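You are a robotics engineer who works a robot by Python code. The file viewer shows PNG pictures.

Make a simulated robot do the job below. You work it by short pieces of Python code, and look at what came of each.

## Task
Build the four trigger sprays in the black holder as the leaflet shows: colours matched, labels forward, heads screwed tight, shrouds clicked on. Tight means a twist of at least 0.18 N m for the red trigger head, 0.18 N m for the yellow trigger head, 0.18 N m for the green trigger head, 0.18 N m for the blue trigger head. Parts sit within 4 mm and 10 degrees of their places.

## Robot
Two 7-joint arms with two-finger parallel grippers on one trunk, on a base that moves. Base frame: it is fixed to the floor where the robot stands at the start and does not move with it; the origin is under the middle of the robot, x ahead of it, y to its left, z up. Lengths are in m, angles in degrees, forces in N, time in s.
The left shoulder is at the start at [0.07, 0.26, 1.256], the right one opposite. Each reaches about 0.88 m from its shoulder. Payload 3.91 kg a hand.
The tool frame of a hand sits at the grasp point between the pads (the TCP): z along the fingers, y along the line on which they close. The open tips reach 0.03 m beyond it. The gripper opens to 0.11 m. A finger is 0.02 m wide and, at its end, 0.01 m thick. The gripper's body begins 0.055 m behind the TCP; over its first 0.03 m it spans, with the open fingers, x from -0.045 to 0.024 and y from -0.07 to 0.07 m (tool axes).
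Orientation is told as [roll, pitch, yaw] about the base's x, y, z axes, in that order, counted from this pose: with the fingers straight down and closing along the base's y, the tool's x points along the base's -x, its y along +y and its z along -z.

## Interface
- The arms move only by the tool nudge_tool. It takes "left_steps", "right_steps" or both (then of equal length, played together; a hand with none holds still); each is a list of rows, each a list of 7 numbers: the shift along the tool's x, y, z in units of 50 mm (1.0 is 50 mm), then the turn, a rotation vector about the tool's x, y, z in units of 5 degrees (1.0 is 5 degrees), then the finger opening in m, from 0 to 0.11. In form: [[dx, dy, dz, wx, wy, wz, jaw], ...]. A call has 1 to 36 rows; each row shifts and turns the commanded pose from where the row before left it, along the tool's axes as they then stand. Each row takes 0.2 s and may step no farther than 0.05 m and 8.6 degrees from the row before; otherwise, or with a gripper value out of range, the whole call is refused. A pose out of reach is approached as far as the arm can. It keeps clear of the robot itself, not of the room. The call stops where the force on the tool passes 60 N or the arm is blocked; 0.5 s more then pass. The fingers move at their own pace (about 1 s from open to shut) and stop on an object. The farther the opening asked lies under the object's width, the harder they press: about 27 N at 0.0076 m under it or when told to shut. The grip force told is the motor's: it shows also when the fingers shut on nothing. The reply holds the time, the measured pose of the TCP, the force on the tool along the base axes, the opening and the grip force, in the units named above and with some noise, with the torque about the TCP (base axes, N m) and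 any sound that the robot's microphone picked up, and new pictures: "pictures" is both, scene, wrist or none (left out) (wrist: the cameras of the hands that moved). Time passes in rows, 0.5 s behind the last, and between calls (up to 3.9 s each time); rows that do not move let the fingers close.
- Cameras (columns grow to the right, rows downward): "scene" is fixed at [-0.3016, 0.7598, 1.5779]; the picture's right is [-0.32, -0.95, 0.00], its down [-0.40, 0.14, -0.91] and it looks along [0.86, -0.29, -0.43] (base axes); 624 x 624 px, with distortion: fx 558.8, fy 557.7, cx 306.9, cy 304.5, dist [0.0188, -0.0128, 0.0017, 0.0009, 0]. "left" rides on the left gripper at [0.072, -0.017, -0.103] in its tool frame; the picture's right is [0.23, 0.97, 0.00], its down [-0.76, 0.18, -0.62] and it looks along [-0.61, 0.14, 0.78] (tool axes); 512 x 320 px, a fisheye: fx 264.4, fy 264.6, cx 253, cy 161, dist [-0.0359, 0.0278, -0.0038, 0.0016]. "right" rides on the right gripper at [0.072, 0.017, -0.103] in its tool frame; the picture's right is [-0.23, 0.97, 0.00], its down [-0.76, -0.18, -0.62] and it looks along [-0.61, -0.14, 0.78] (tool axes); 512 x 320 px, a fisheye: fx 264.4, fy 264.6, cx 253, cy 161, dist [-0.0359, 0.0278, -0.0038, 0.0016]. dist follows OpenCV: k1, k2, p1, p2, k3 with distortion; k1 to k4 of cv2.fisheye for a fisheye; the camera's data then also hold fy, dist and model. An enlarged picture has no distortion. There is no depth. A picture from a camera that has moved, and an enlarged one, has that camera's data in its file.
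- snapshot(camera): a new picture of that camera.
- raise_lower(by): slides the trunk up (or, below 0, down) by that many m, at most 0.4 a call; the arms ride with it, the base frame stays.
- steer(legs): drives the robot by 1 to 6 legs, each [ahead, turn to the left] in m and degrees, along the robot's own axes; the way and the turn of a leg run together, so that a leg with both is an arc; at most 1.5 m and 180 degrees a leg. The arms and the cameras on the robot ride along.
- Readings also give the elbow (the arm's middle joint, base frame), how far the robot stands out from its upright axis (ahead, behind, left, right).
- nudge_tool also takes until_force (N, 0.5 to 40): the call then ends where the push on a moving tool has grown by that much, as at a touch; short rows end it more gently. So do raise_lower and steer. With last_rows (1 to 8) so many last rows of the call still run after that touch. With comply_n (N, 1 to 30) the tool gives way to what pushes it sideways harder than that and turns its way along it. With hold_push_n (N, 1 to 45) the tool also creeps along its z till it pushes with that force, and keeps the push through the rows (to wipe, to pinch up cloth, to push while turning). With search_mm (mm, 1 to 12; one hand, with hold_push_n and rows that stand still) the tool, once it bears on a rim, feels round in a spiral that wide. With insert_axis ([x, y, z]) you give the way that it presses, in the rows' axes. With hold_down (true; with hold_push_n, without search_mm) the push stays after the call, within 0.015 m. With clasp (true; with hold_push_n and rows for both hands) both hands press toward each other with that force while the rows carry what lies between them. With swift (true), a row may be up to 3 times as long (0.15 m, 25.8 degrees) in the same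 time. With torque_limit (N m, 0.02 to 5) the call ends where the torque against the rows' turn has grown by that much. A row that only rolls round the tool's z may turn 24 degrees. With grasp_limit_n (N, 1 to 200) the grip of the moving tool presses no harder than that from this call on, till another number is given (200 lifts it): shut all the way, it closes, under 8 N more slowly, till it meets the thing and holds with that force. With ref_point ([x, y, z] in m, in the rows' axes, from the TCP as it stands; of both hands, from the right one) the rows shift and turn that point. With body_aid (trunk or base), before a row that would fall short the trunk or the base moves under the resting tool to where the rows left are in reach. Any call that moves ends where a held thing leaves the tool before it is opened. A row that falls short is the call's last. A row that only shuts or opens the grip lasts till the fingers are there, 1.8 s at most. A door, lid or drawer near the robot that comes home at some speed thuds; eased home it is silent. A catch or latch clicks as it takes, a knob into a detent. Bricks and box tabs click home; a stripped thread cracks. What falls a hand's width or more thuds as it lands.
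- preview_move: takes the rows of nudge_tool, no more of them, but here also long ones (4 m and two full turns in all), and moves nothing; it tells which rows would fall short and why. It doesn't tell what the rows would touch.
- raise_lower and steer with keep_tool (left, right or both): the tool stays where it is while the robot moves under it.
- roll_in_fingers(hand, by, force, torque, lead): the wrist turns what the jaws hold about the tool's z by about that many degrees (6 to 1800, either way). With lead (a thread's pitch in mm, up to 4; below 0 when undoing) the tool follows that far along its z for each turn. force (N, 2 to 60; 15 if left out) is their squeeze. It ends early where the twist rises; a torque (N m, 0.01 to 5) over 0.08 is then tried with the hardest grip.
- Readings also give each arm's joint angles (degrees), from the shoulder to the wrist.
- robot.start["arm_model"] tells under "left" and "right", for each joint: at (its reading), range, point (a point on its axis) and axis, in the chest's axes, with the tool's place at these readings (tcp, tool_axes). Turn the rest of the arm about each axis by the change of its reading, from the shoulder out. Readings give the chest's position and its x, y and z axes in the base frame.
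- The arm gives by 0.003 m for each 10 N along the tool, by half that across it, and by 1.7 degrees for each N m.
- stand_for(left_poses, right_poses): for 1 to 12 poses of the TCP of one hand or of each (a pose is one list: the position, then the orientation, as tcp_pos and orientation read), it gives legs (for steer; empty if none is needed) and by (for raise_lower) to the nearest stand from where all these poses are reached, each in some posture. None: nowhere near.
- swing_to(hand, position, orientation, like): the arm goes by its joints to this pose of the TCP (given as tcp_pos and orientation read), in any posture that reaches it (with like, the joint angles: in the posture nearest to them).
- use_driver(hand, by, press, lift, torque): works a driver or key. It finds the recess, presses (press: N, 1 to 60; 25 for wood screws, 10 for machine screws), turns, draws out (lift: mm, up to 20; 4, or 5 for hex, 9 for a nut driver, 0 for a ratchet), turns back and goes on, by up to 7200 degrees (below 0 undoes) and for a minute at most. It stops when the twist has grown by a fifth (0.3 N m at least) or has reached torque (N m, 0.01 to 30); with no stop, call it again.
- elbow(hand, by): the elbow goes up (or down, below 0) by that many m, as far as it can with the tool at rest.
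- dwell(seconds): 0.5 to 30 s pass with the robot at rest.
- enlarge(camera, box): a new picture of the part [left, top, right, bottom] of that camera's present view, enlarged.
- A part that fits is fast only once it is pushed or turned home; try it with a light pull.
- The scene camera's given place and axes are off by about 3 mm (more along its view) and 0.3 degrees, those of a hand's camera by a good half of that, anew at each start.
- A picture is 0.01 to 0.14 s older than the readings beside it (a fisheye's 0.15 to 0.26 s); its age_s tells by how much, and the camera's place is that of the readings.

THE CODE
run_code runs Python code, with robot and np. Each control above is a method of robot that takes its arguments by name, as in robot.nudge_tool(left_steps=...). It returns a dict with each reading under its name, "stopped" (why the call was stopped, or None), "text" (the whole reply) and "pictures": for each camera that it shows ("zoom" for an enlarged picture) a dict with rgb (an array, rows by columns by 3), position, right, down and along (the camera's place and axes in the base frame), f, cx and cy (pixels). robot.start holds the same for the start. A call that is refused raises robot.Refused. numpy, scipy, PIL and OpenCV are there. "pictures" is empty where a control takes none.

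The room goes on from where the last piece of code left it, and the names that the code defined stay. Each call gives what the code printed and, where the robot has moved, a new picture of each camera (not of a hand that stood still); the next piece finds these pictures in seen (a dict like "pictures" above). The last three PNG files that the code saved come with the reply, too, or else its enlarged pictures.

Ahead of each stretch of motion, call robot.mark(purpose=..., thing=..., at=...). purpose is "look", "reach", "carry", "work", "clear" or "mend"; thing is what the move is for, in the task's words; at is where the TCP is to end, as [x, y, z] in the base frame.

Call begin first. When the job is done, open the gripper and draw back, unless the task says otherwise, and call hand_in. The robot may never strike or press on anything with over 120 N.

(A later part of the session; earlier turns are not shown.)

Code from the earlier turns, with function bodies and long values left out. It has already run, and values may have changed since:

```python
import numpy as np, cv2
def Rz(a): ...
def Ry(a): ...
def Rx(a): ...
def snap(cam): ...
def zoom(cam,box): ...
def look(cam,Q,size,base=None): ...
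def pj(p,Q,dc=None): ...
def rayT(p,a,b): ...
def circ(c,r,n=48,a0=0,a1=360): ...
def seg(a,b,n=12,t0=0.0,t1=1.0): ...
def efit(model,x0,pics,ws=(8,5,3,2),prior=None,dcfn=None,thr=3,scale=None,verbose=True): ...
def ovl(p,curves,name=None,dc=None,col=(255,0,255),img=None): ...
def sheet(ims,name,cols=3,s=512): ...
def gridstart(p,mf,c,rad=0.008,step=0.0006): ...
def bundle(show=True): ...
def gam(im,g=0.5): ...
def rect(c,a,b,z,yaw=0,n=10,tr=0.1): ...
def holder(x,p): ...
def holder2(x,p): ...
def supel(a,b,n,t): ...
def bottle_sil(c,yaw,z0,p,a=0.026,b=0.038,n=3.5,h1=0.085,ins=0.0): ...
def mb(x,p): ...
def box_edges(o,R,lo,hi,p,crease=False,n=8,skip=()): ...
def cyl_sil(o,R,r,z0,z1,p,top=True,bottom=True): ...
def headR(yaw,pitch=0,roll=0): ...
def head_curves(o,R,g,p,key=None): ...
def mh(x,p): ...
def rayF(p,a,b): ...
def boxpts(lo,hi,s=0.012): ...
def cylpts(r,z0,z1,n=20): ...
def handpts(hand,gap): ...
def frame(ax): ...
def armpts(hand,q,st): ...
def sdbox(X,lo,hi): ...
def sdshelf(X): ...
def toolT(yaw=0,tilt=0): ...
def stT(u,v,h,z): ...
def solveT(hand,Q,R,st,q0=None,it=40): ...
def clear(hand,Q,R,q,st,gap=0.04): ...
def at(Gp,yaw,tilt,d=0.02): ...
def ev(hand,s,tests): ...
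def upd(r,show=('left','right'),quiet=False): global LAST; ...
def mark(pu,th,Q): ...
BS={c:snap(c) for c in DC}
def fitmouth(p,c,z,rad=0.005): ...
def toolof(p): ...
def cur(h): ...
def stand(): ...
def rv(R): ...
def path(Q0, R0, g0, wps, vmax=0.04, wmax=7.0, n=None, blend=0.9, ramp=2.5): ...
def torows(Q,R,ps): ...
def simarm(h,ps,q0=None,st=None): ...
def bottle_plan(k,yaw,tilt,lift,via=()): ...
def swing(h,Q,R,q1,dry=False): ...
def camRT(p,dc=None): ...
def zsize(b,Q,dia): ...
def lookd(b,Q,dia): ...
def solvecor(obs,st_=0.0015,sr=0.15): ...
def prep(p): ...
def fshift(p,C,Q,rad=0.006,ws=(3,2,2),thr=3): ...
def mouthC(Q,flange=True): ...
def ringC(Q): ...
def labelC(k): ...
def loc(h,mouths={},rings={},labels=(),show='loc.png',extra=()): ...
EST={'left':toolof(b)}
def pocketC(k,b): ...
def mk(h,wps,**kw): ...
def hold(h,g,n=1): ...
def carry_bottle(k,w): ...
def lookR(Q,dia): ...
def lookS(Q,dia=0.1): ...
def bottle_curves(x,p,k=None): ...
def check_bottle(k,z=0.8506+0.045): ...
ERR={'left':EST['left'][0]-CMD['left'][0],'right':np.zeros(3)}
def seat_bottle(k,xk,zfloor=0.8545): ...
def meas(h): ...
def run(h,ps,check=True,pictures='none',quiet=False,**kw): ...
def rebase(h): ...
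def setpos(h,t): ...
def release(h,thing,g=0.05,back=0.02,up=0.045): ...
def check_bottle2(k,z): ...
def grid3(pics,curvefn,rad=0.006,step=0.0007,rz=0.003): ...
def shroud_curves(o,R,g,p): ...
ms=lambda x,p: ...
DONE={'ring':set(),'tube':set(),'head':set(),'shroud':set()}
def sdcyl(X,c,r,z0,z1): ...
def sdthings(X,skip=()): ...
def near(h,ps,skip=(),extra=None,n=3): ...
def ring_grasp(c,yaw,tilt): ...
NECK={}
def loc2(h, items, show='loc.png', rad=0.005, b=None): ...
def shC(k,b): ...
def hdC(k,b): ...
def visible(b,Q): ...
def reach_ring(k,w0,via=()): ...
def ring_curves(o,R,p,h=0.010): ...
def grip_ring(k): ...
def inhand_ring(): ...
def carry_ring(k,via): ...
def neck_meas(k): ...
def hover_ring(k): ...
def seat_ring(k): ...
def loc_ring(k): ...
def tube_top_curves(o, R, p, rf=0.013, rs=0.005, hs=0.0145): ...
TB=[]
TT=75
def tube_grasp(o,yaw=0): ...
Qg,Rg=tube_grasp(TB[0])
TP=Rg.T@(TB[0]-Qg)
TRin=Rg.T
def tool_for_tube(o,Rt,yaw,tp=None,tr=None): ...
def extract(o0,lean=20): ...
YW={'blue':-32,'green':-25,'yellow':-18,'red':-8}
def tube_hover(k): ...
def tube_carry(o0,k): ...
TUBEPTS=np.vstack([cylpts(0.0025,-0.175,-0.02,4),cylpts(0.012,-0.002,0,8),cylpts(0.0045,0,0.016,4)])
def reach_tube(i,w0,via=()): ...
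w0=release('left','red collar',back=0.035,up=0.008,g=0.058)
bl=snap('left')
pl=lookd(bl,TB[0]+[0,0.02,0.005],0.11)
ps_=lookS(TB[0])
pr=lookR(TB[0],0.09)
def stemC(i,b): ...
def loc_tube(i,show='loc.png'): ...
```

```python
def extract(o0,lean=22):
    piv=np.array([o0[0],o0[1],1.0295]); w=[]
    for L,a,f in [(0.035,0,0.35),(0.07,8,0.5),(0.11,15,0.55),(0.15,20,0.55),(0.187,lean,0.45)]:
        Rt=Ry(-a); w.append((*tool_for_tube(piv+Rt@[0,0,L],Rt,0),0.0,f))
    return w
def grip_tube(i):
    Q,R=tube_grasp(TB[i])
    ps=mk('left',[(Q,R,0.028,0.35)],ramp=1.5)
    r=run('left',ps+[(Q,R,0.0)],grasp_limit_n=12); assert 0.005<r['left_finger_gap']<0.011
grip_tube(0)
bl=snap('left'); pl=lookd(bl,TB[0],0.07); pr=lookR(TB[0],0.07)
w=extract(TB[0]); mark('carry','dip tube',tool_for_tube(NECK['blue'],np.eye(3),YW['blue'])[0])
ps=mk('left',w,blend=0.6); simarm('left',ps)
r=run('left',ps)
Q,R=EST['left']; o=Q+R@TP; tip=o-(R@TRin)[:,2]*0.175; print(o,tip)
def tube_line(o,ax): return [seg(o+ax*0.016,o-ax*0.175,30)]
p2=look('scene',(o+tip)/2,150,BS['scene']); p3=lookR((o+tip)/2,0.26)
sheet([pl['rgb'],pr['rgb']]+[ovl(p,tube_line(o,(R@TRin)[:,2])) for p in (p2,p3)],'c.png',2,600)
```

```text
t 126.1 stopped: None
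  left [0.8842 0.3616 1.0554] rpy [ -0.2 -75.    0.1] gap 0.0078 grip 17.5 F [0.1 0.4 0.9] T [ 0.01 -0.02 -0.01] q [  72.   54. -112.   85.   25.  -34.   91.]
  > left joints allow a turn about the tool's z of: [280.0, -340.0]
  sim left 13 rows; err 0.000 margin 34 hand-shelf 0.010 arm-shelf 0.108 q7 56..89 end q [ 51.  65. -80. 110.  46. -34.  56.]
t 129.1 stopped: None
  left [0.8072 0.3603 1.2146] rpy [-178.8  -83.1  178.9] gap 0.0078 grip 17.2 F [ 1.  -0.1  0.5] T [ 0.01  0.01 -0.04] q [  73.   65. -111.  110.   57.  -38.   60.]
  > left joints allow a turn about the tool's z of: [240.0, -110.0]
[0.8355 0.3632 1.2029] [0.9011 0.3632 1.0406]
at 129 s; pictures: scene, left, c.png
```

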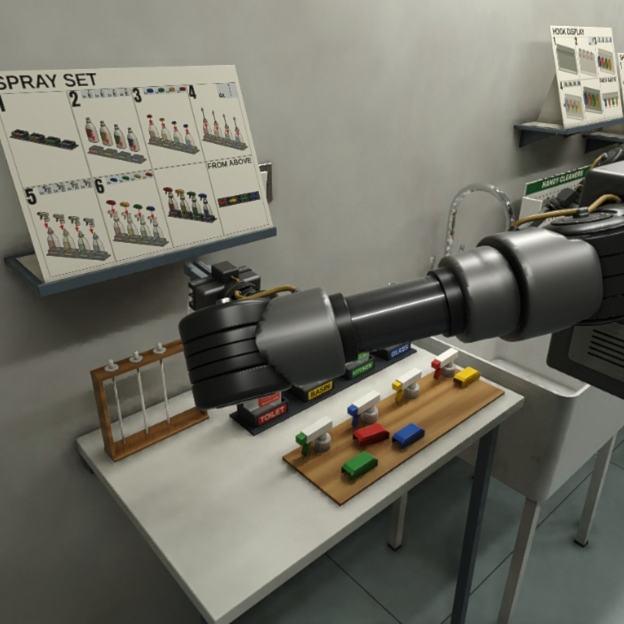

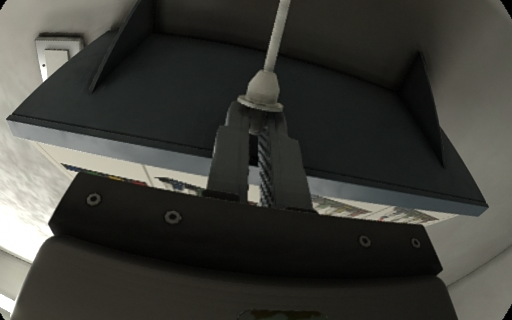

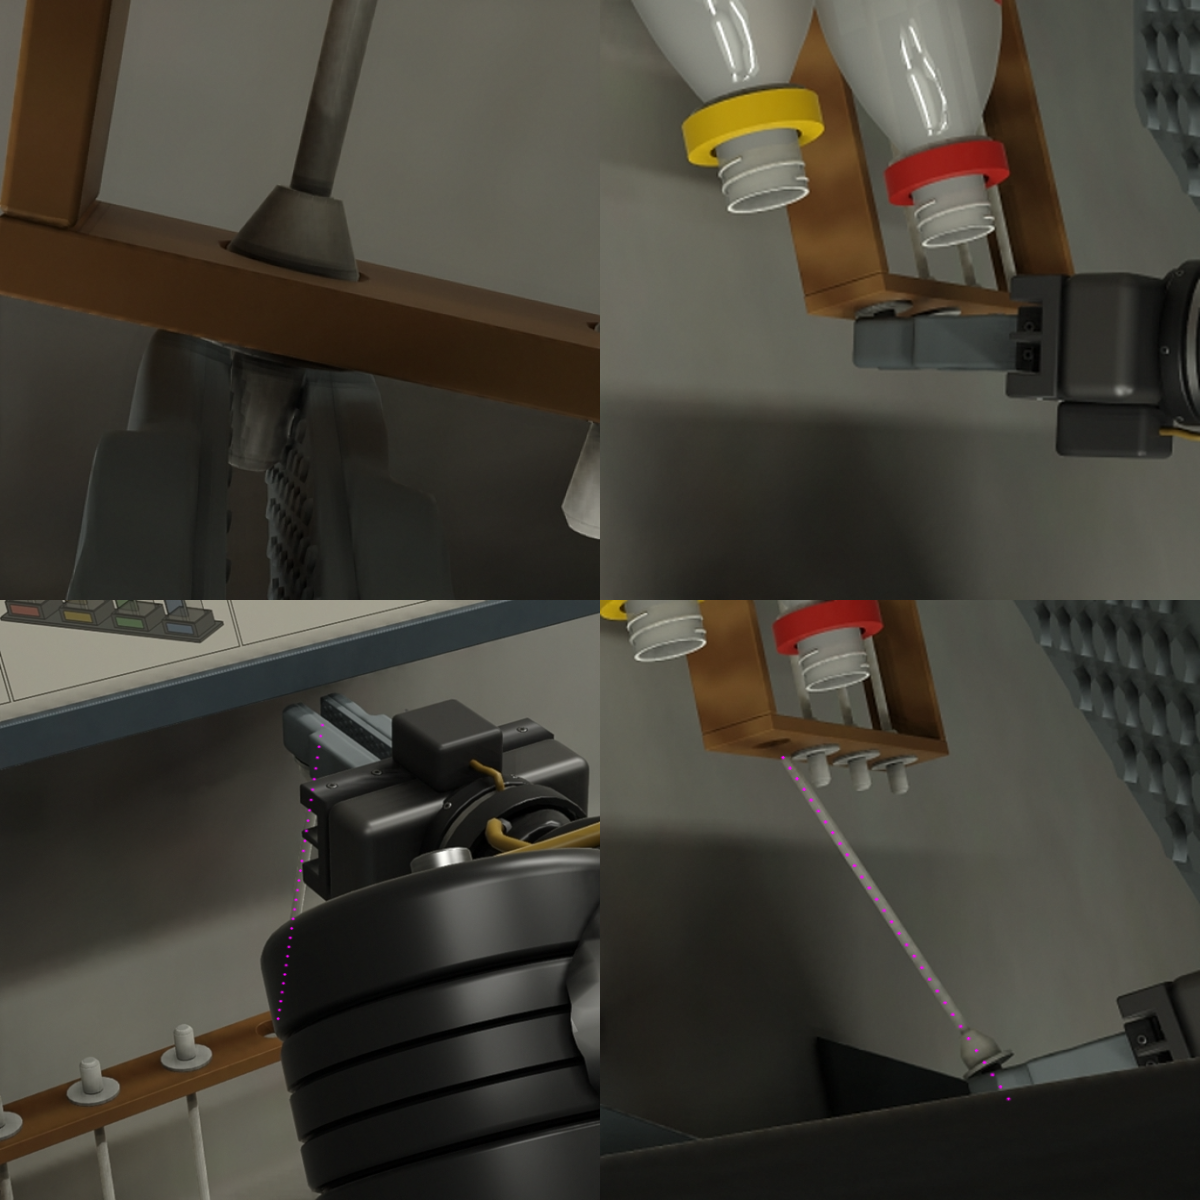

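```python
bl=snap('left'); d=EST['left'][0]-toolof(bl)[0]; bl['cor']=np.r_[d,0,0,0]
pa=zoom('left',[0,0,170,170]); pb=zoom('left',[340,40,512,230])
for p in (pa,pb): p['cor']=bl['cor']
for a in [(92,92),(442,165),(10,120),(487,207),(155,32),(400,93)]:
    o,dd=rayF(bl,*a); print(a,(o+d+dd*(1.24-o[2]-d[2])/dd[2]).round(3))
o,dd=rayF(bl,419,52); print('bracket foot',o+dd*(1.0-o[0])/dd[0])
edge=[seg([0.823,0.181,1.239],[0.823,0.619,1.239],60),seg([0.824,0.181,1.256],[0.824,0.619,1.256],60),seg([0.823,0.181,1.239],[1.0,0.181,1.239],30)]
sheet([ovl(p,edge,img=gam(p['rgb'])) for p in (pa,pb)],'c.png',2,600)
```

```text
(92, 92) [0.873 0.237 1.24 ]
(442, 165) [0.874 0.564 1.24 ]
(10, 120) [0.826 0.184 1.24 ]
(487, 207) [0.826 0.618 1.24 ]
(155, 32) [1.017 0.24  1.24 ]
(400, 93) [1.019 0.576 1.24 ]
bracket foot [1.     0.5573 1.1704]
at 129 s; pictures: c.png
```

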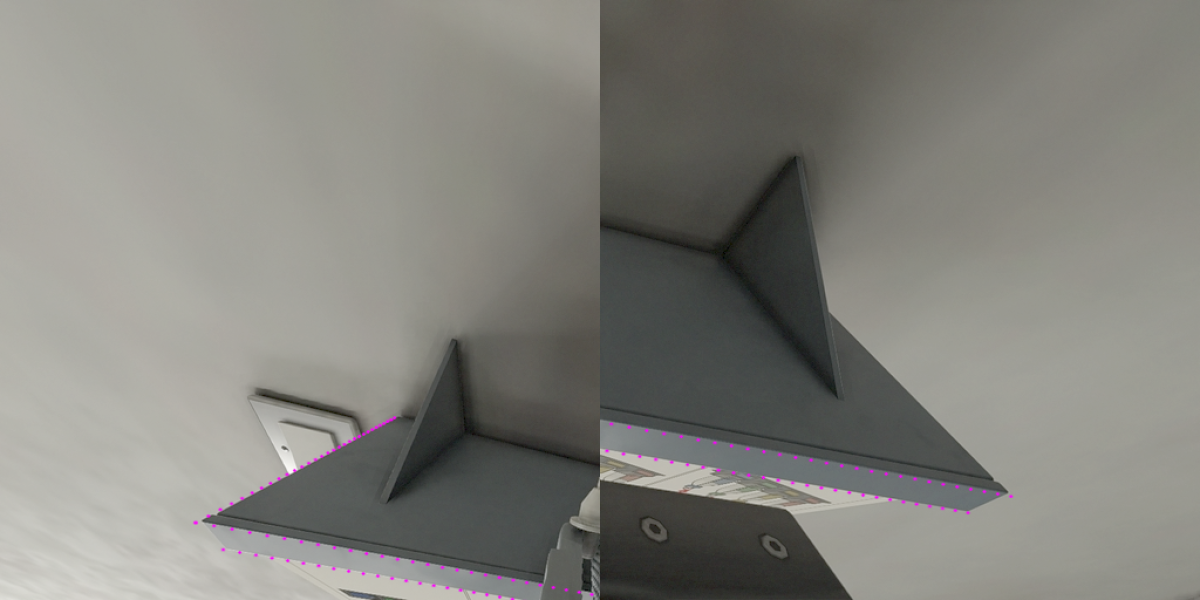

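```python
def tube_carry(o0,k,full=True):
    w=extract(o0); Q1,R1=w[-1][:2]
    if not full: w=[]
    w.append((Q1+[-0.06,0,0.002],R1,0.0,0.7))
    if k!='red': w.append((*tool_for_tube([0.745,0.27,1.224],Ry(-8),YW[k]*0.3),0.0))
    Q2,R2=tube_hover(k); Q2=Q2-np.array([0.0,0.0,0.0])
    w+=[(Q2+[-0.04,0.035,0.003],R2,0.0),(Q2,R2,0.0,0.5)]
    return w
def tube_curves(o,Rt,p):
    C=cyl_sil(o,Rt,0.002,-0.172,-0.022,p,top=False,bottom=False)
    return [seg(c[0],c[-1],30,-0.18,1.18) for c in C]
def hover_tube(k):
    Q,R=EST['left']; o=Q+R@TP; Rt=R@TRin; tip=o-Rt[:,2]*0.175; mid=(o+tip)/2
    pp=[lookS(tip+[0,0,0.06]),lookR(tip+[0,0,0.06],0.2)]
    d=grid3(pp,lambda p:tube_curves(o,Rt,p),0.006,0.0005,0.0)
    m=lambda x,p:tube_curves(o+[x[0],x[1],0],Rx(x[2])@Ry(x[3])@Rt,p)
    x=efit(m,[d[0],d[1],0,0],pp,ws=(4,3,2),thr=1.5,prior=lambda x:np.array(x[2:])/1.0)
    o2=o+[x[0],x[1],0]; Rt2=Rx(x[2])@Ry(x[3])@Rt; tip2=o2-Rt2[:,2]*0.175
    print('  top shift',(x[:2]*1000).round(1),'lean',x[2:].round(2),'tip-neck',((tip2-NECK[k])*1000).round(1))
    sheet([ovl(p,m(x,p)) for p in pp],'c.png',2,600); return o2,Rt2
ps=mk('left',tube_carry(TB[0],'blue',False),blend=0.9); simarm('left',ps); print(near('left',[(a,b_,0.009) for a,b_,_ in ps[3:]],extra=TUBEPTS@TRin.T+TP))
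r=run('left',ps)
o2,Rt2=hover_tube('blue')
```

```text
sim left 20 rows; err 0.000 margin 8 hand-shelf 0.010 arm-shelf 0.155 q7 48..104 end q [ 81.  11. -84.  98. -20. -58.  98.]
[('bottle blue', 8.0), ('bottle yellow', 29.4), ('bottle red', 32.2)]
t 133.5 stopped: None
  left [ 0.7956 -0.1617  1.2443] rpy [  0.2 -75.  -32.2] gap 0.0078 grip 17.4 F [-0.4 -0.5  0. ] T [ 0.01 -0.01 -0.02] q [  98.    7. -106.   98.  -20.  -54.  124.]
  > left joints allow a turn about the tool's z of: [340.0, -160.0]
n [61, 62] rms 0.43
  top shift [-0.4 -2.3] lean [-0.02 -0.14] tip-neck [-0.  -2.3  8. ]
at 134 s; pictures: scene, left, c.png
```

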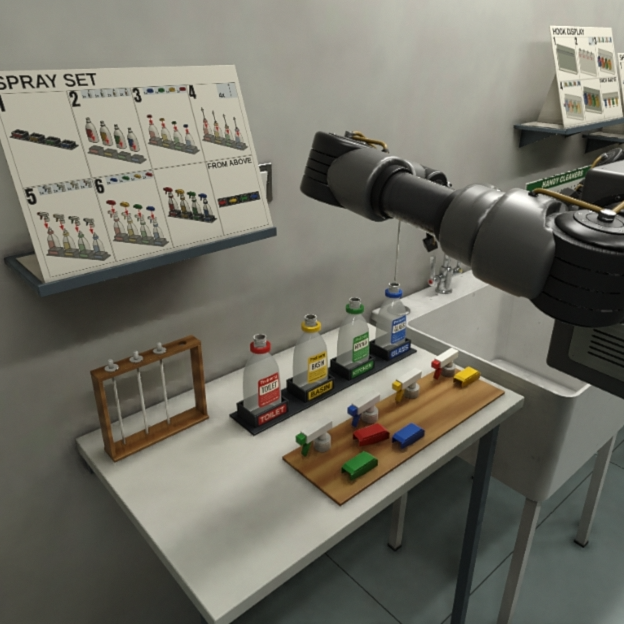

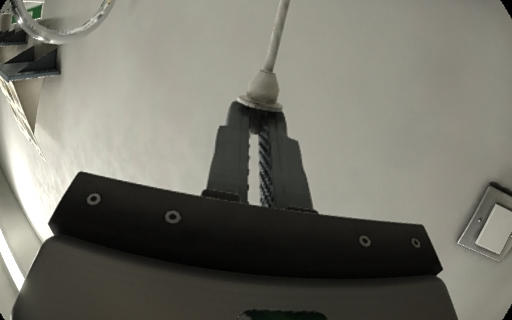

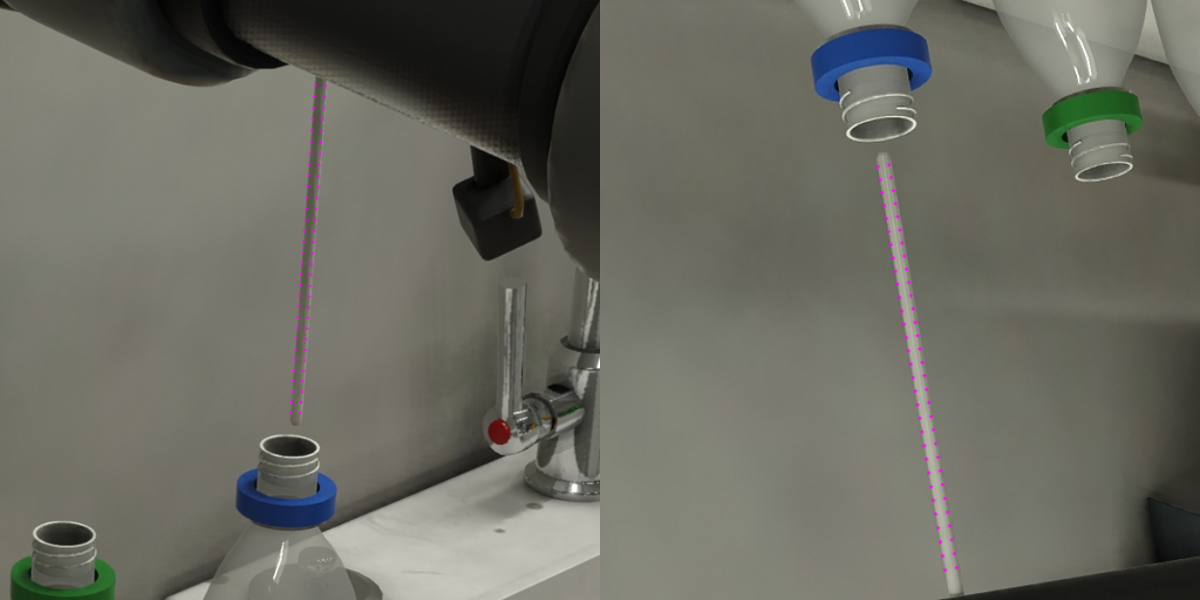

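```python
def plug_curves(o,Rt,p):
    cam=Rt.T@(camRT(p)[0]-o); az=np.degrees(np.arctan2(cam[1],cam[0]))
    C=[c@Rt.T+o for c in [circ((0,0,0),0.012,30,az-100,az+100),circ((0,0,-0.0016),0.012,30,az-80,az+80)]]
    T=cyl_sil(o,Rt,0.0022,-0.075,-0.02,p,top=False,bottom=False)
    return C+[seg(c[0],c[-1],14,-0.1,1.1) for c in T]
def lower_tube(k,o2,Rt2):
    Q,R=EST['left']; setpos('left',o2-R@TP)
    w=[]
    if k=='red': w.append((*tool_for_tube(NECK[k]+[0,0,0.13],np.eye(3),YW[k]),0.0,0.5))
    else: w.append((*tool_for_tube(NECK[k]+[0,0,0.17],np.eye(3),YW[k]),0.0,0.4))
    w.append((*tool_for_tube(NECK[k]+[0,0,0.022],np.eye(3),YW[k]),0.0,0.7))
    ps=mk('left',w,blend=0.6); simarm('left',ps); run('left',ps)
    return check_plug(k)
def check_plug(k):
    Q,R=EST['left']; o=Q+R@TP; Rt=R@TRin
    pp=[lookS(o-[0,0,0.02]),lookR(o-[0,0,0.02],0.09)]
    f=lambda x,p:plug_curves(x,Rt,p)[:2]+cyl_sil(x,Rt,0.0086,-0.008,-0.003,p,top=False,bottom=False)
    d=grid3(pp,lambda p:f(o,p),0.004,0.0004,0.003)
    x=efit(f,o+d,pp,ws=(3,2),thr=1.5); print('  flange-neck',((x-NECK[k])*1000).round(1))
    sheet([ovl(p,f(x,p)) for p in pp],'c.png',2,600); setpos('left',x-R@TP); return x
x=lower_tube('blue',o2,Rt2)
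```

```text
err mm [ 2.7  0.5 -0.6]
  sim left 9 rows; err 0.000 margin 31 hand-shelf 0.169 arm-shelf 0.150 q7 78..120 end q [  69.    8. -105.   87.   19.  -50.   78.]
t 135.8 stopped: None
  left [ 0.7965 -0.1591  1.0828] rpy [  0.1 -75.  -32.1] gap 0.0078 grip 17.3 F [0.  0.  0.1] T [ 0.    0.   -0.02] q [  85.    3. -126.   88.   16.  -55.  105.]
  > left joints allow a turn about the tool's z of: [310.0, -160.0]
n [55, 74] rms 0.82
  flange-neck [ 3.2  3.8 20.1]
  err mm [ 5.9  4.3 -2.4]
at 136 s; pictures: scene, left, c.png
```

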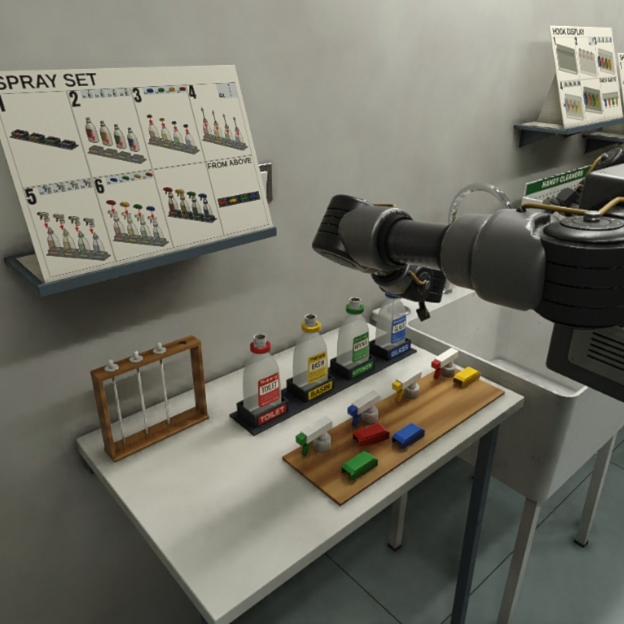

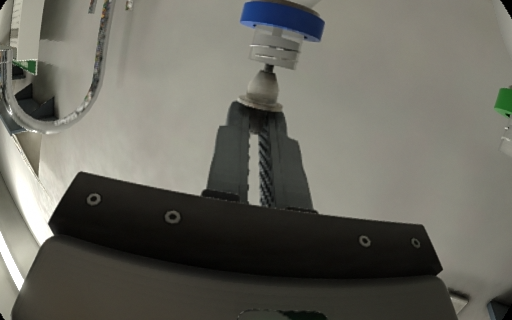

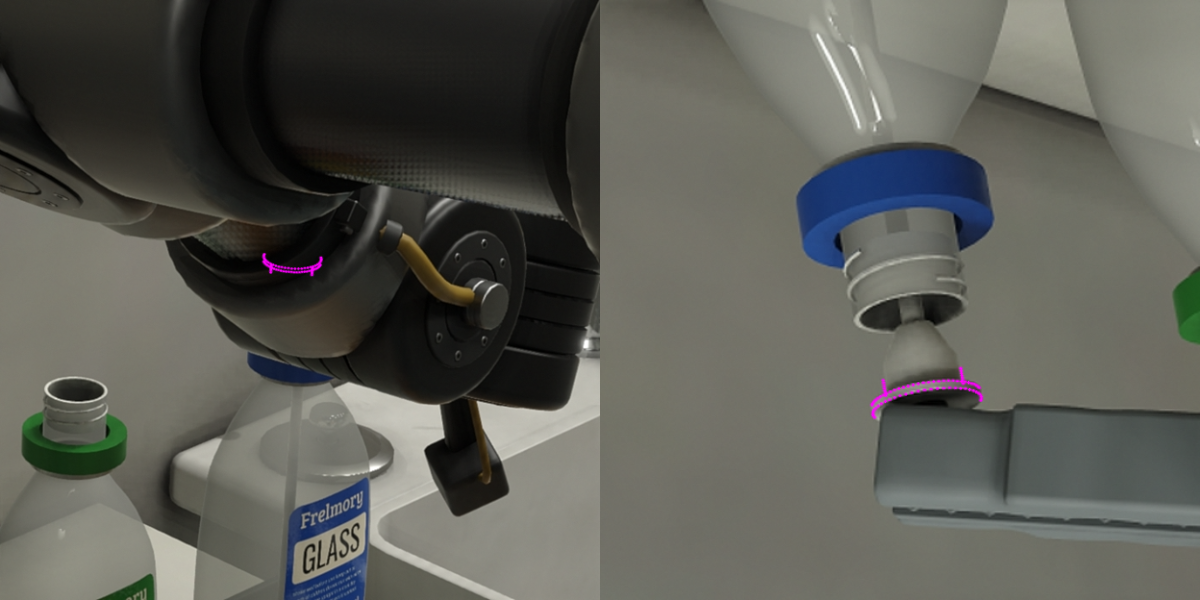

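```python
def neck_side(c,p):
    cam=camRT(p)[0]-c; az=np.degrees(np.arctan2(cam[1],cam[0]))
    return cyl_sil(c,np.eye(3),0.0125,-0.017,0.0,p,top=False,bottom=False)+[circ(c,0.0125,30,az-80,az+80)]
def check_plug(k):
    Q,R=EST['left']; o=Q+R@TP; Rt=R@TRin
    bl=snap('left'); t,Rl=toolof(bl); bl['cor']=np.r_[Q-t,0,0,0]
    pl=lookd(bl,o-[0,0,0.015],0.06); pl['cor']=bl['cor']; pr=lookR(o-[0,0,0.015],0.08)
    f=lambda x,p:plug_curves(x,Rt,p)[:2]+cyl_sil(x,Rt,0.0086,-0.008,-0.003,p,top=False,bottom=False)
    ol,C1=fshift(pl,f(o,pl),o,0.003,thr=1.5); nl,C2=fshift(pl,neck_side(NECK[k],pl),NECK[k],0.006,thr=1.5)
    orr,C3=fshift(pr,f(o,pr),o,0.005,thr=1.5); nr,C4=fshift(pr,mouthC(NECK[k],False),NECK[k],0.002)
    A=[];y=[]
    for p,a,n in((pl,ol,nl),(pr,orr,nr)):
        d=a-camRT(p)[0]; e=np.array([-d[1],d[0]]); e/=np.linalg.norm(e); A.append(e); y.append(e@(a-n)[:2])
    dxy=np.linalg.solve(A,y); oo,dd=rayT(pr,*pj(pr,orr+NECK[k]-nr)[0]); s=(NECK[k][:2]+dxy-oo[:2])@dd[:2]/(dd[:2]@dd[:2])
    x=np.r_[NECK[k][:2]+dxy,oo[2]+s*dd[2]]; print('  flange-neck',((x-NECK[k])*1000).round(1),'in-hand shift',((ol-o)*1000).round(1),'neck shift R',((nr-NECK[k])*1000).round(1))
    sheet([ovl(pl,C1+C2),ovl(pr,C3+C4)],'c.png',2,600); setpos('left',x-R@TP); return x
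setpos('left',EST['left'][0]-np.array([3.2,3.8,-1.9])/1000)
x=check_plug('blue')
```

```text
err mm [ 2.7  0.5 -0.5]
  flange-neck [-0.8 -0.8 21.6] in-hand shift [-0.5 -0.1  2.4] neck shift R [-0.   0.2  0.3]
  err mm [ 1.9 -0.3 -1. ]
at 136 s; pictures: c.png
```

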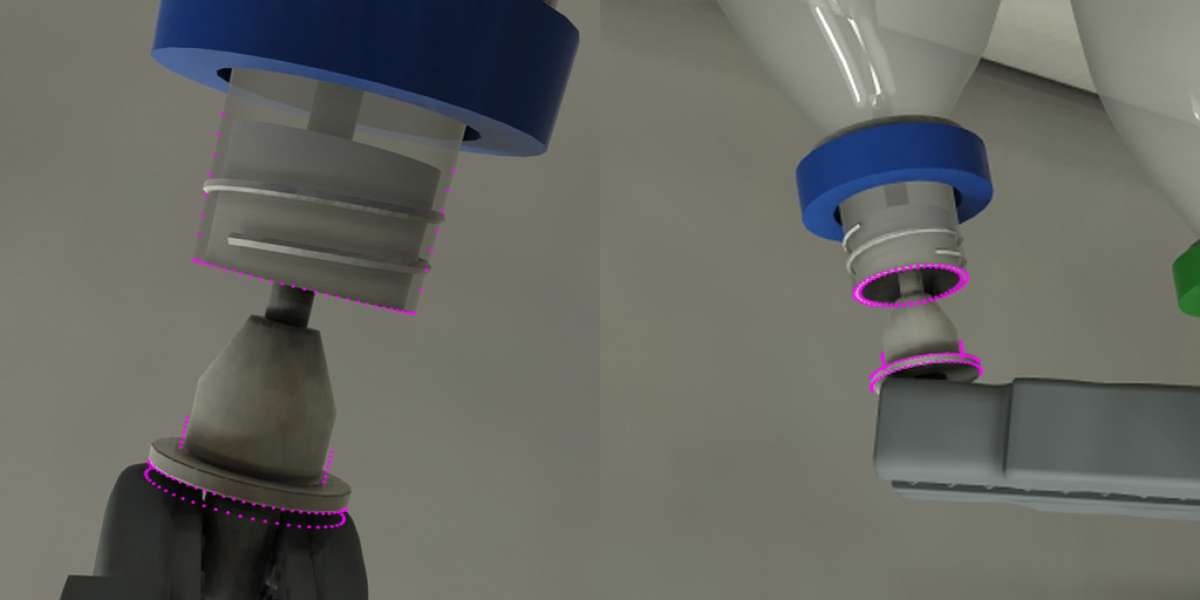

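```python
def seat_tube(k):
    Q1,R=tool_for_tube(NECK[k],np.eye(3),YW[k]); Q=EST['left'][0]
    mark('carry','dip tube',Q1+[0,0,0.0016])
    ps=mk('left',[(Q1+[0,0,0.013],R,0.0,0.13),(Q1+[0,0,-0.001],R,0.0,0.1)],ramp=1.5,blend=0.5)
    r=run('left',ps,until_force=2.5)
    print('  flange top above mouth mm',((EST['left'][0]+R@TP-NECK[k])*1000).round(1)); return r
r=seat_tube('blue')
bl=snap('left'); sheet([lookd(bl,NECK['blue'],0.06)['rgb'],lookR(NECK['blue'],0.07)['rgb']],'c.png',2,500)
```

```text
t 137.8 stopped: stopped in row 7 (left hand): the force on the tool changed by as much as was asked; the commanded pose now lies on the row's line, as far along as the tool got
  left [ 0.7978 -0.1599  1.0633] rpy [  0.1 -75.1 -32.2] gap 0.0078 grip 17.2 F [ 0.2 -0.9  0.4] T [-0.02 -0.04  0.02] q [  80.    3. -125.   84.   20.  -53.  100.]
  > left joints allow a turn about the tool's z of: [300.0, -160.0]
  > stopped in row 7 (left hand): the force on the tool changed by as much as was asked; the commanded pose now lies on the row's line, as far along as the tool got
  est [ 0.7989 -0.1591  1.0625] meas [ 0.7994 -0.1586  1.0625]
  flange top above mouth mm [0.  0.  1.6]
at 138 s; pictures: scene, left, c.png
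```

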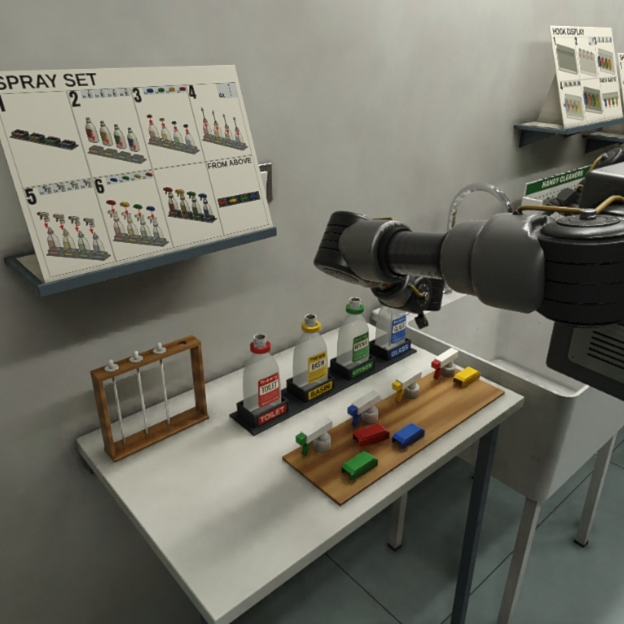

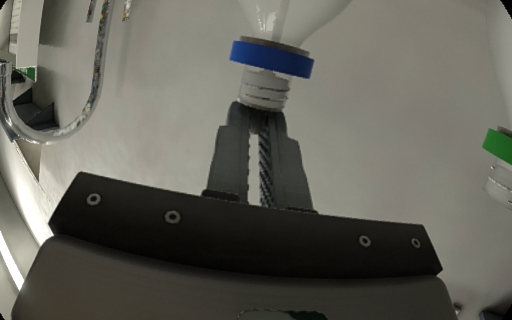

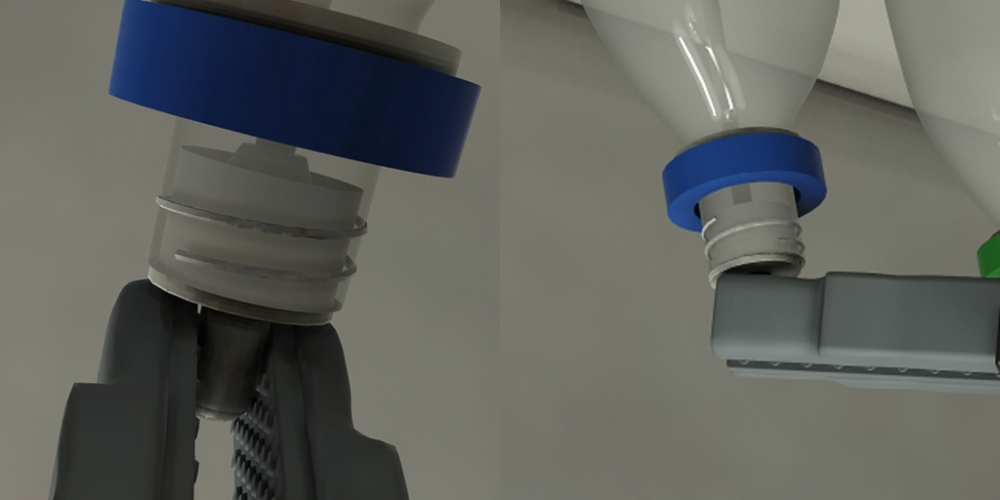

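```python
DONE['tube'].add('blue')
def next_tube(i,k,via):
    w0=release('left','dip tube',back=0.04,up=0.004,g=0.034)
    setpos('left',EST['left'][0]+np.array([0.003,0.002,-0.0008]))
    reach_tube(i,w0,via); loc_tube(i); assert np.abs(ERR['left']).max()<0.007
    grip_tube(i)
    mark('carry','dip tube',tool_for_tube(NECK[k],np.eye(3),YW[k])[0])
    w=tube_carry(TB[i],k); ps=mk('left',w[:5],blend=0.6); ps+=path(*ps[-1],w[5:],blend=0.9,ramp=1.5); simarm('left',ps)
    nn=near('left',[(a,b_,0.009) for a,b_,_ in ps[16:]],extra=TUBEPTS@TRin.T+TP); print(nn); assert nn[0][1]>4
    run('left',ps)
    return hover_tube(k)
o2,Rt2=next_tube(1,'green',[((0.735,-0.05,1.085),toolT(-24,75),0.034),((0.745,0.33,1.085),toolT(-4,75),0.034)])
```

```text
err mm [ 3.   2.  -0.8]
  sim left 20 rows; err 0.000 margin 23 hand-shelf 0.111 arm-shelf 0.137 q7 36..89 end q [ 49.  61. -75.  88.  15. -26.  77.]
[('rack', 12.1), ('bottle yellow', 40.4), ('bottle green', 41.0)]
t 142.9 stopped: None
  left [0.8601 0.4105 1.0625] rpy [  0.5 -75.   -0.3] gap 0.0339 grip 0.1 F [0.1 0.2 0.2] T [-0.05  0.01  0.03] q [  76.   60. -120.   88.   27.  -31.   93.]
  > left joints allow a turn about the tool's z of: [270.0, -90.0]
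n [37, 35, 11] rms 0.56
  cor [ 1.4  2.  -1.6] [ 0.03 -0.05 -0.01]
  err mm [ 1.2  3.4 -2.4]
t 145.6 stopped: None
  left [0.8864 0.4101 1.0562] rpy [  0.6 -75.   -0.4] gap 0.0081 grip 16.3 F [-0.6 -0.2  0.6] T [ 0.02 -0.02  0.04] q [  75.   56. -118.   81.   25.  -29.   95.]
  > left joints allow a turn about the tool's z of: [280.0, -90.0]
  sim left 30 rows; err 0.000 margin 8 hand-shelf 0.010 arm-shelf 0.108 q7 55..112 end q [ 82.  28. -85. 113. -24. -61. 105.]
[('bottle green', 7.9), ('bottle yellow', 28.5), ('bottle red', 33.8)]
t 152.1 stopped: None
  left [ 0.7961 -0.0272  1.2457] rpy [  0.2 -75.2 -25.3] gap 0.0081 grip 16.8 F [-0.2 -0.  -0.5] T [-0.04 -0.03  0.01] q [ 108.   20. -120.  113.  -16.  -59.  133.]
  > left joints allow a turn about the tool's z of: [330.0, -160.0]
n [62, 62] rms 0.68
  top shift [-0.2 -1.9] lean [ 0.02 -0.09] tip-neck [ 0.1 -1.8  8. ]
at 152 s; pictures: scene, left, loc.png, c.png
```

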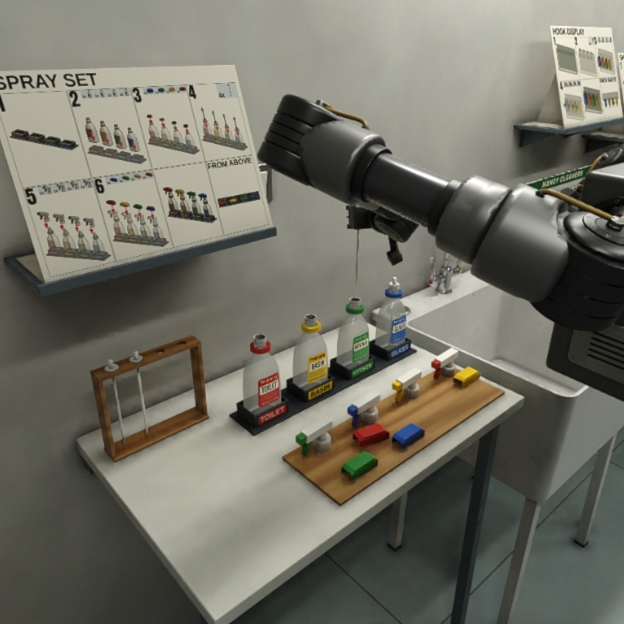

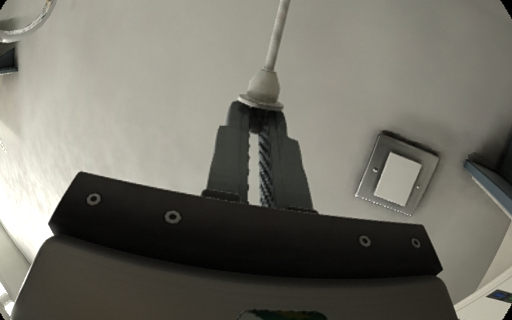

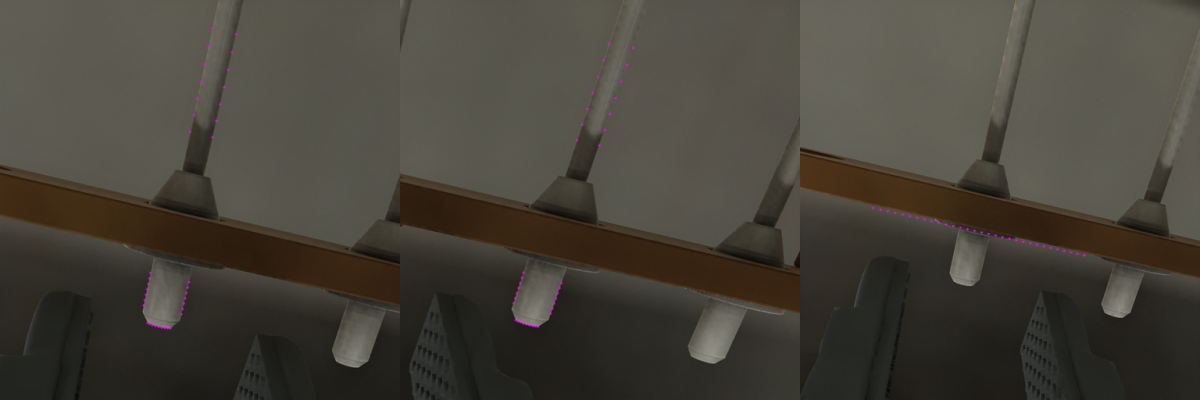

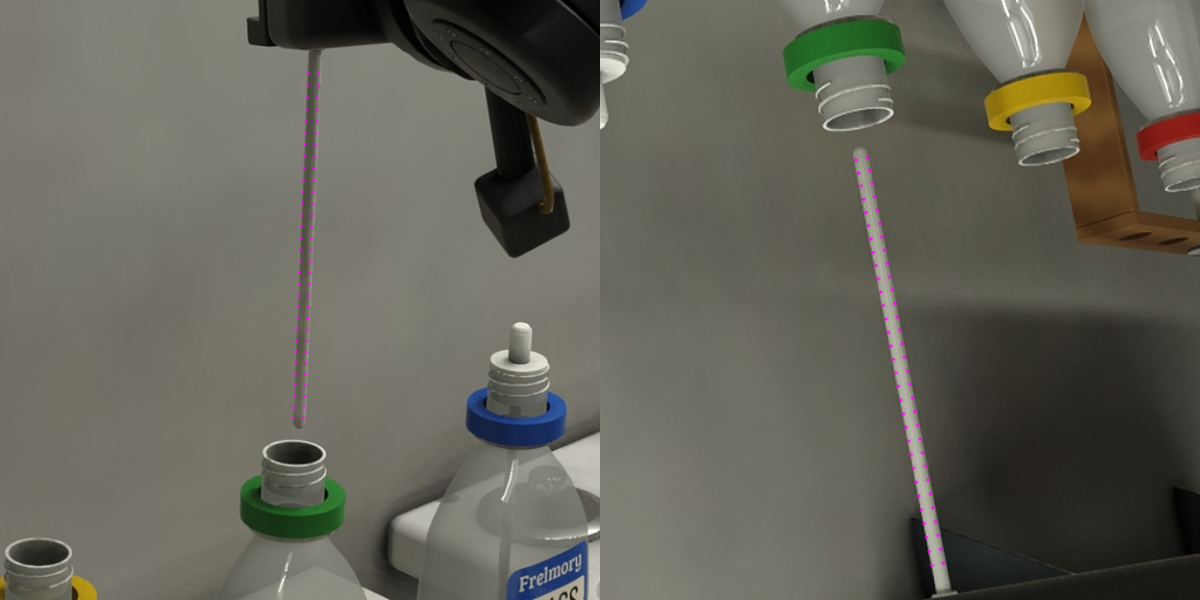

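```python
x=lower_tube('green',o2,Rt2)
assert np.abs((x-NECK['green'])[:2]).max()<0.003
r=seat_tube('green')
```

```text
err mm [ 1.   1.5 -2.4]
  sim left 9 rows; err 0.000 margin 31 hand-shelf 0.126 arm-shelf 0.153 q7 68..126 end q [  67.   25. -104.  102.   29.  -53.   68.]
t 154.5 stopped: None
  left [ 0.7971 -0.0247  1.085 ] rpy [  0.2 -75.2 -25.2] gap 0.0081 grip 16.6 F [ 0.3 -0.3  0.9] T [-0.01 -0.04 -0.01] q [  80.   21. -124.  102.   32.  -57.   84.]
  > left joints allow a turn about the tool's z of: [280.0, -170.0]
  flange-neck [-0.6  0.5 24.1] in-hand shift [-0.4  0.   1.9] neck shift R [-0.1  0.2  0.4]
  err mm [ 0.4  2.1 -0.4]
t 156.6 stopped: stopped in row 8 (left hand): the force on the tool changed by as much as was asked; the commanded pose now lies on the row's line, as far along as the tool got
  left [ 0.7968 -0.0277  1.0634] rpy [  0.2 -75.3 -25.3] gap 0.0081 grip 16.7 F [0.2 0.3 1.1] T [-0.04  0.01  0.03] q [  77.   20. -124.   98.   36.  -55.   80.]
  > left joints allow a turn about the tool's z of: [280.0, -170.0]
  > stopped in row 8 (left hand): the force on the tool changed by as much as was asked; the commanded pose now lies on the row's line, as far along as the tool got
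  est [ 0.7977 -0.0254  1.0635] meas [ 0.7973 -0.0248  1.0635]
  flange top above mouth mm [0.  0.  2.7]
at 157 s; pictures: scene, left, c.png
```

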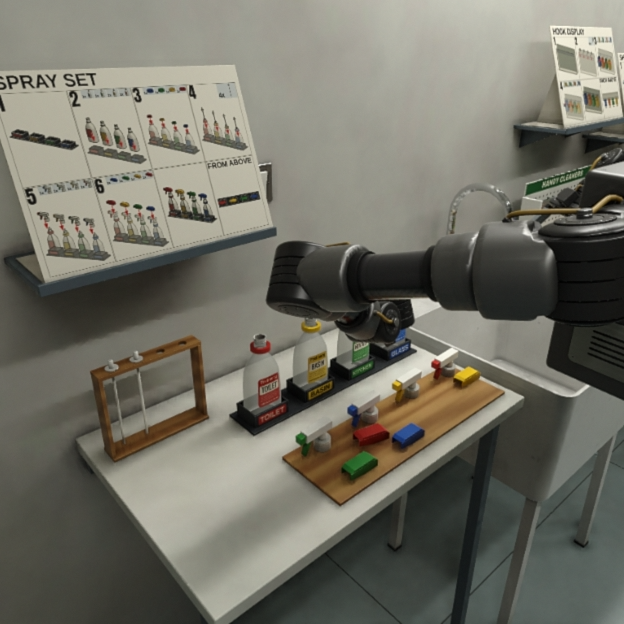

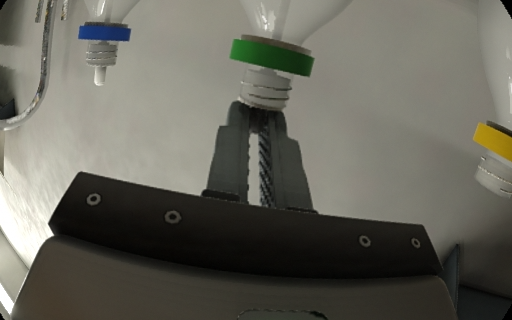

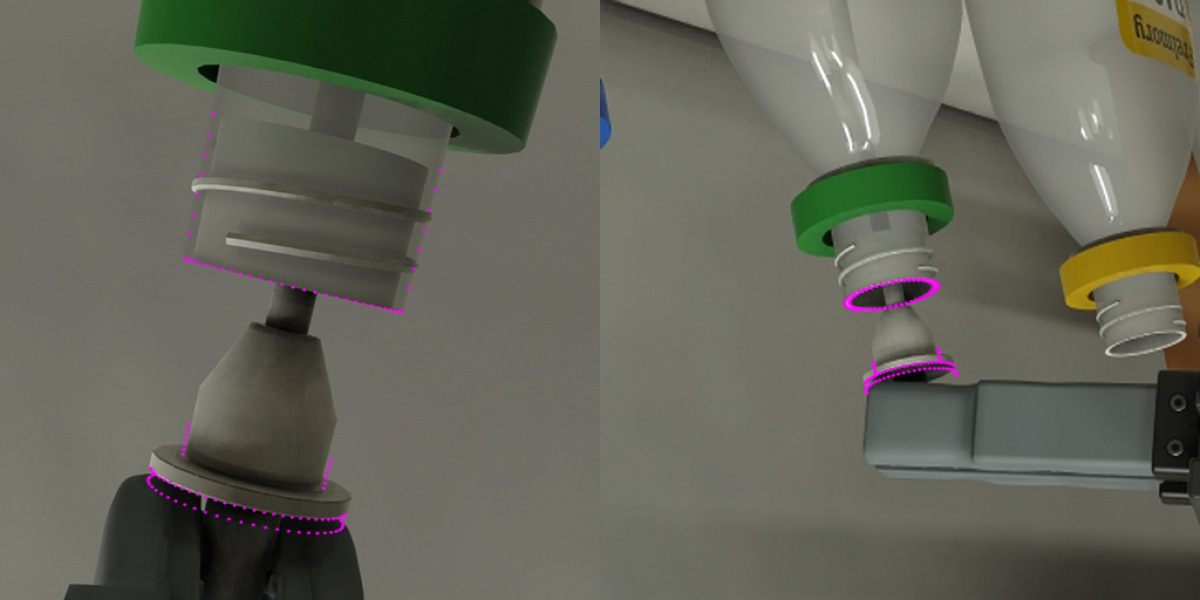

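```python
DONE['tube'].add('green')
o2,Rt2=next_tube(2,'yellow',[((0.745,0.07,1.085),toolT(-19,75),0.034),((0.755,0.36,1.085),toolT(-4,75),0.034)])
```

```text
err mm [ 3.   2.  -0.8]
  sim left 18 rows; err 0.000 margin 24 hand-shelf 0.111 arm-shelf 0.138 q7 44..81 end q [ 51.  64. -79.  83.  15. -19.  81.]
[('rack', 12.0), ('bottle yellow', 34.5), ('bottle red', 35.4)]
t 161.4 stopped: None
  left [0.8612 0.4593 1.0635] rpy [  0.3 -74.9  -0.2] gap 0.034 grip 0.1 F [-0.1 -0.3  0.5] T [0.02 0.01 0.  ] q [  74.   62. -118.   82.   26.  -23.   94.]
  > left joints allow a turn about the tool's z of: [280.0, -90.0]
n [33, 37, 31] rms 0.58
  cor [ 2.8 -0.5 -1.1] [-0.06  0.11 -0.01]
  err mm [ 2.9  2.5 -1.8]
t 163.8 stopped: None
  left [0.8859 0.4567 1.0562] rpy [  0.4 -74.9  -0.5] gap 0.0081 grip 17.9 F [ 0.6 -0.5  0.3] T [ 0.01 -0.03  0.03] q [  73.   58. -116.   76.   25.  -21.   97.]
  > left joints allow a turn about the tool's z of: [280.0, -90.0]
  sim left 28 rows; err 0.000 margin 8 hand-shelf 0.010 arm-shelf 0.108 q7 54..104 end q [ 79.  45. -83. 121. -22. -59. 102.]
[('bottle yellow', 7.9), ('bottle red', 30.3), ('rack', 59.2)]
t 170.0 stopped: None
  left [0.7942 0.1065 1.2457] rpy [ -0.1 -75.3 -17.7] gap 0.0081 grip 17.6 F [ 0.1 -0.  -0.3] T [0.   0.01 0.03] q [ 107.   40. -122.  122.   -6.  -59.  117.]
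  > left joints allow a turn about the tool's z of: [300.0, -60.0]
n [62, 62] rms 0.64
  top shift [-0.3 -1.1] lean [-0.12 -0.13] tip-neck [ 0.1 -1.5  8. ]
at 170 s; pictures: scene, left, loc.png, c.png
```

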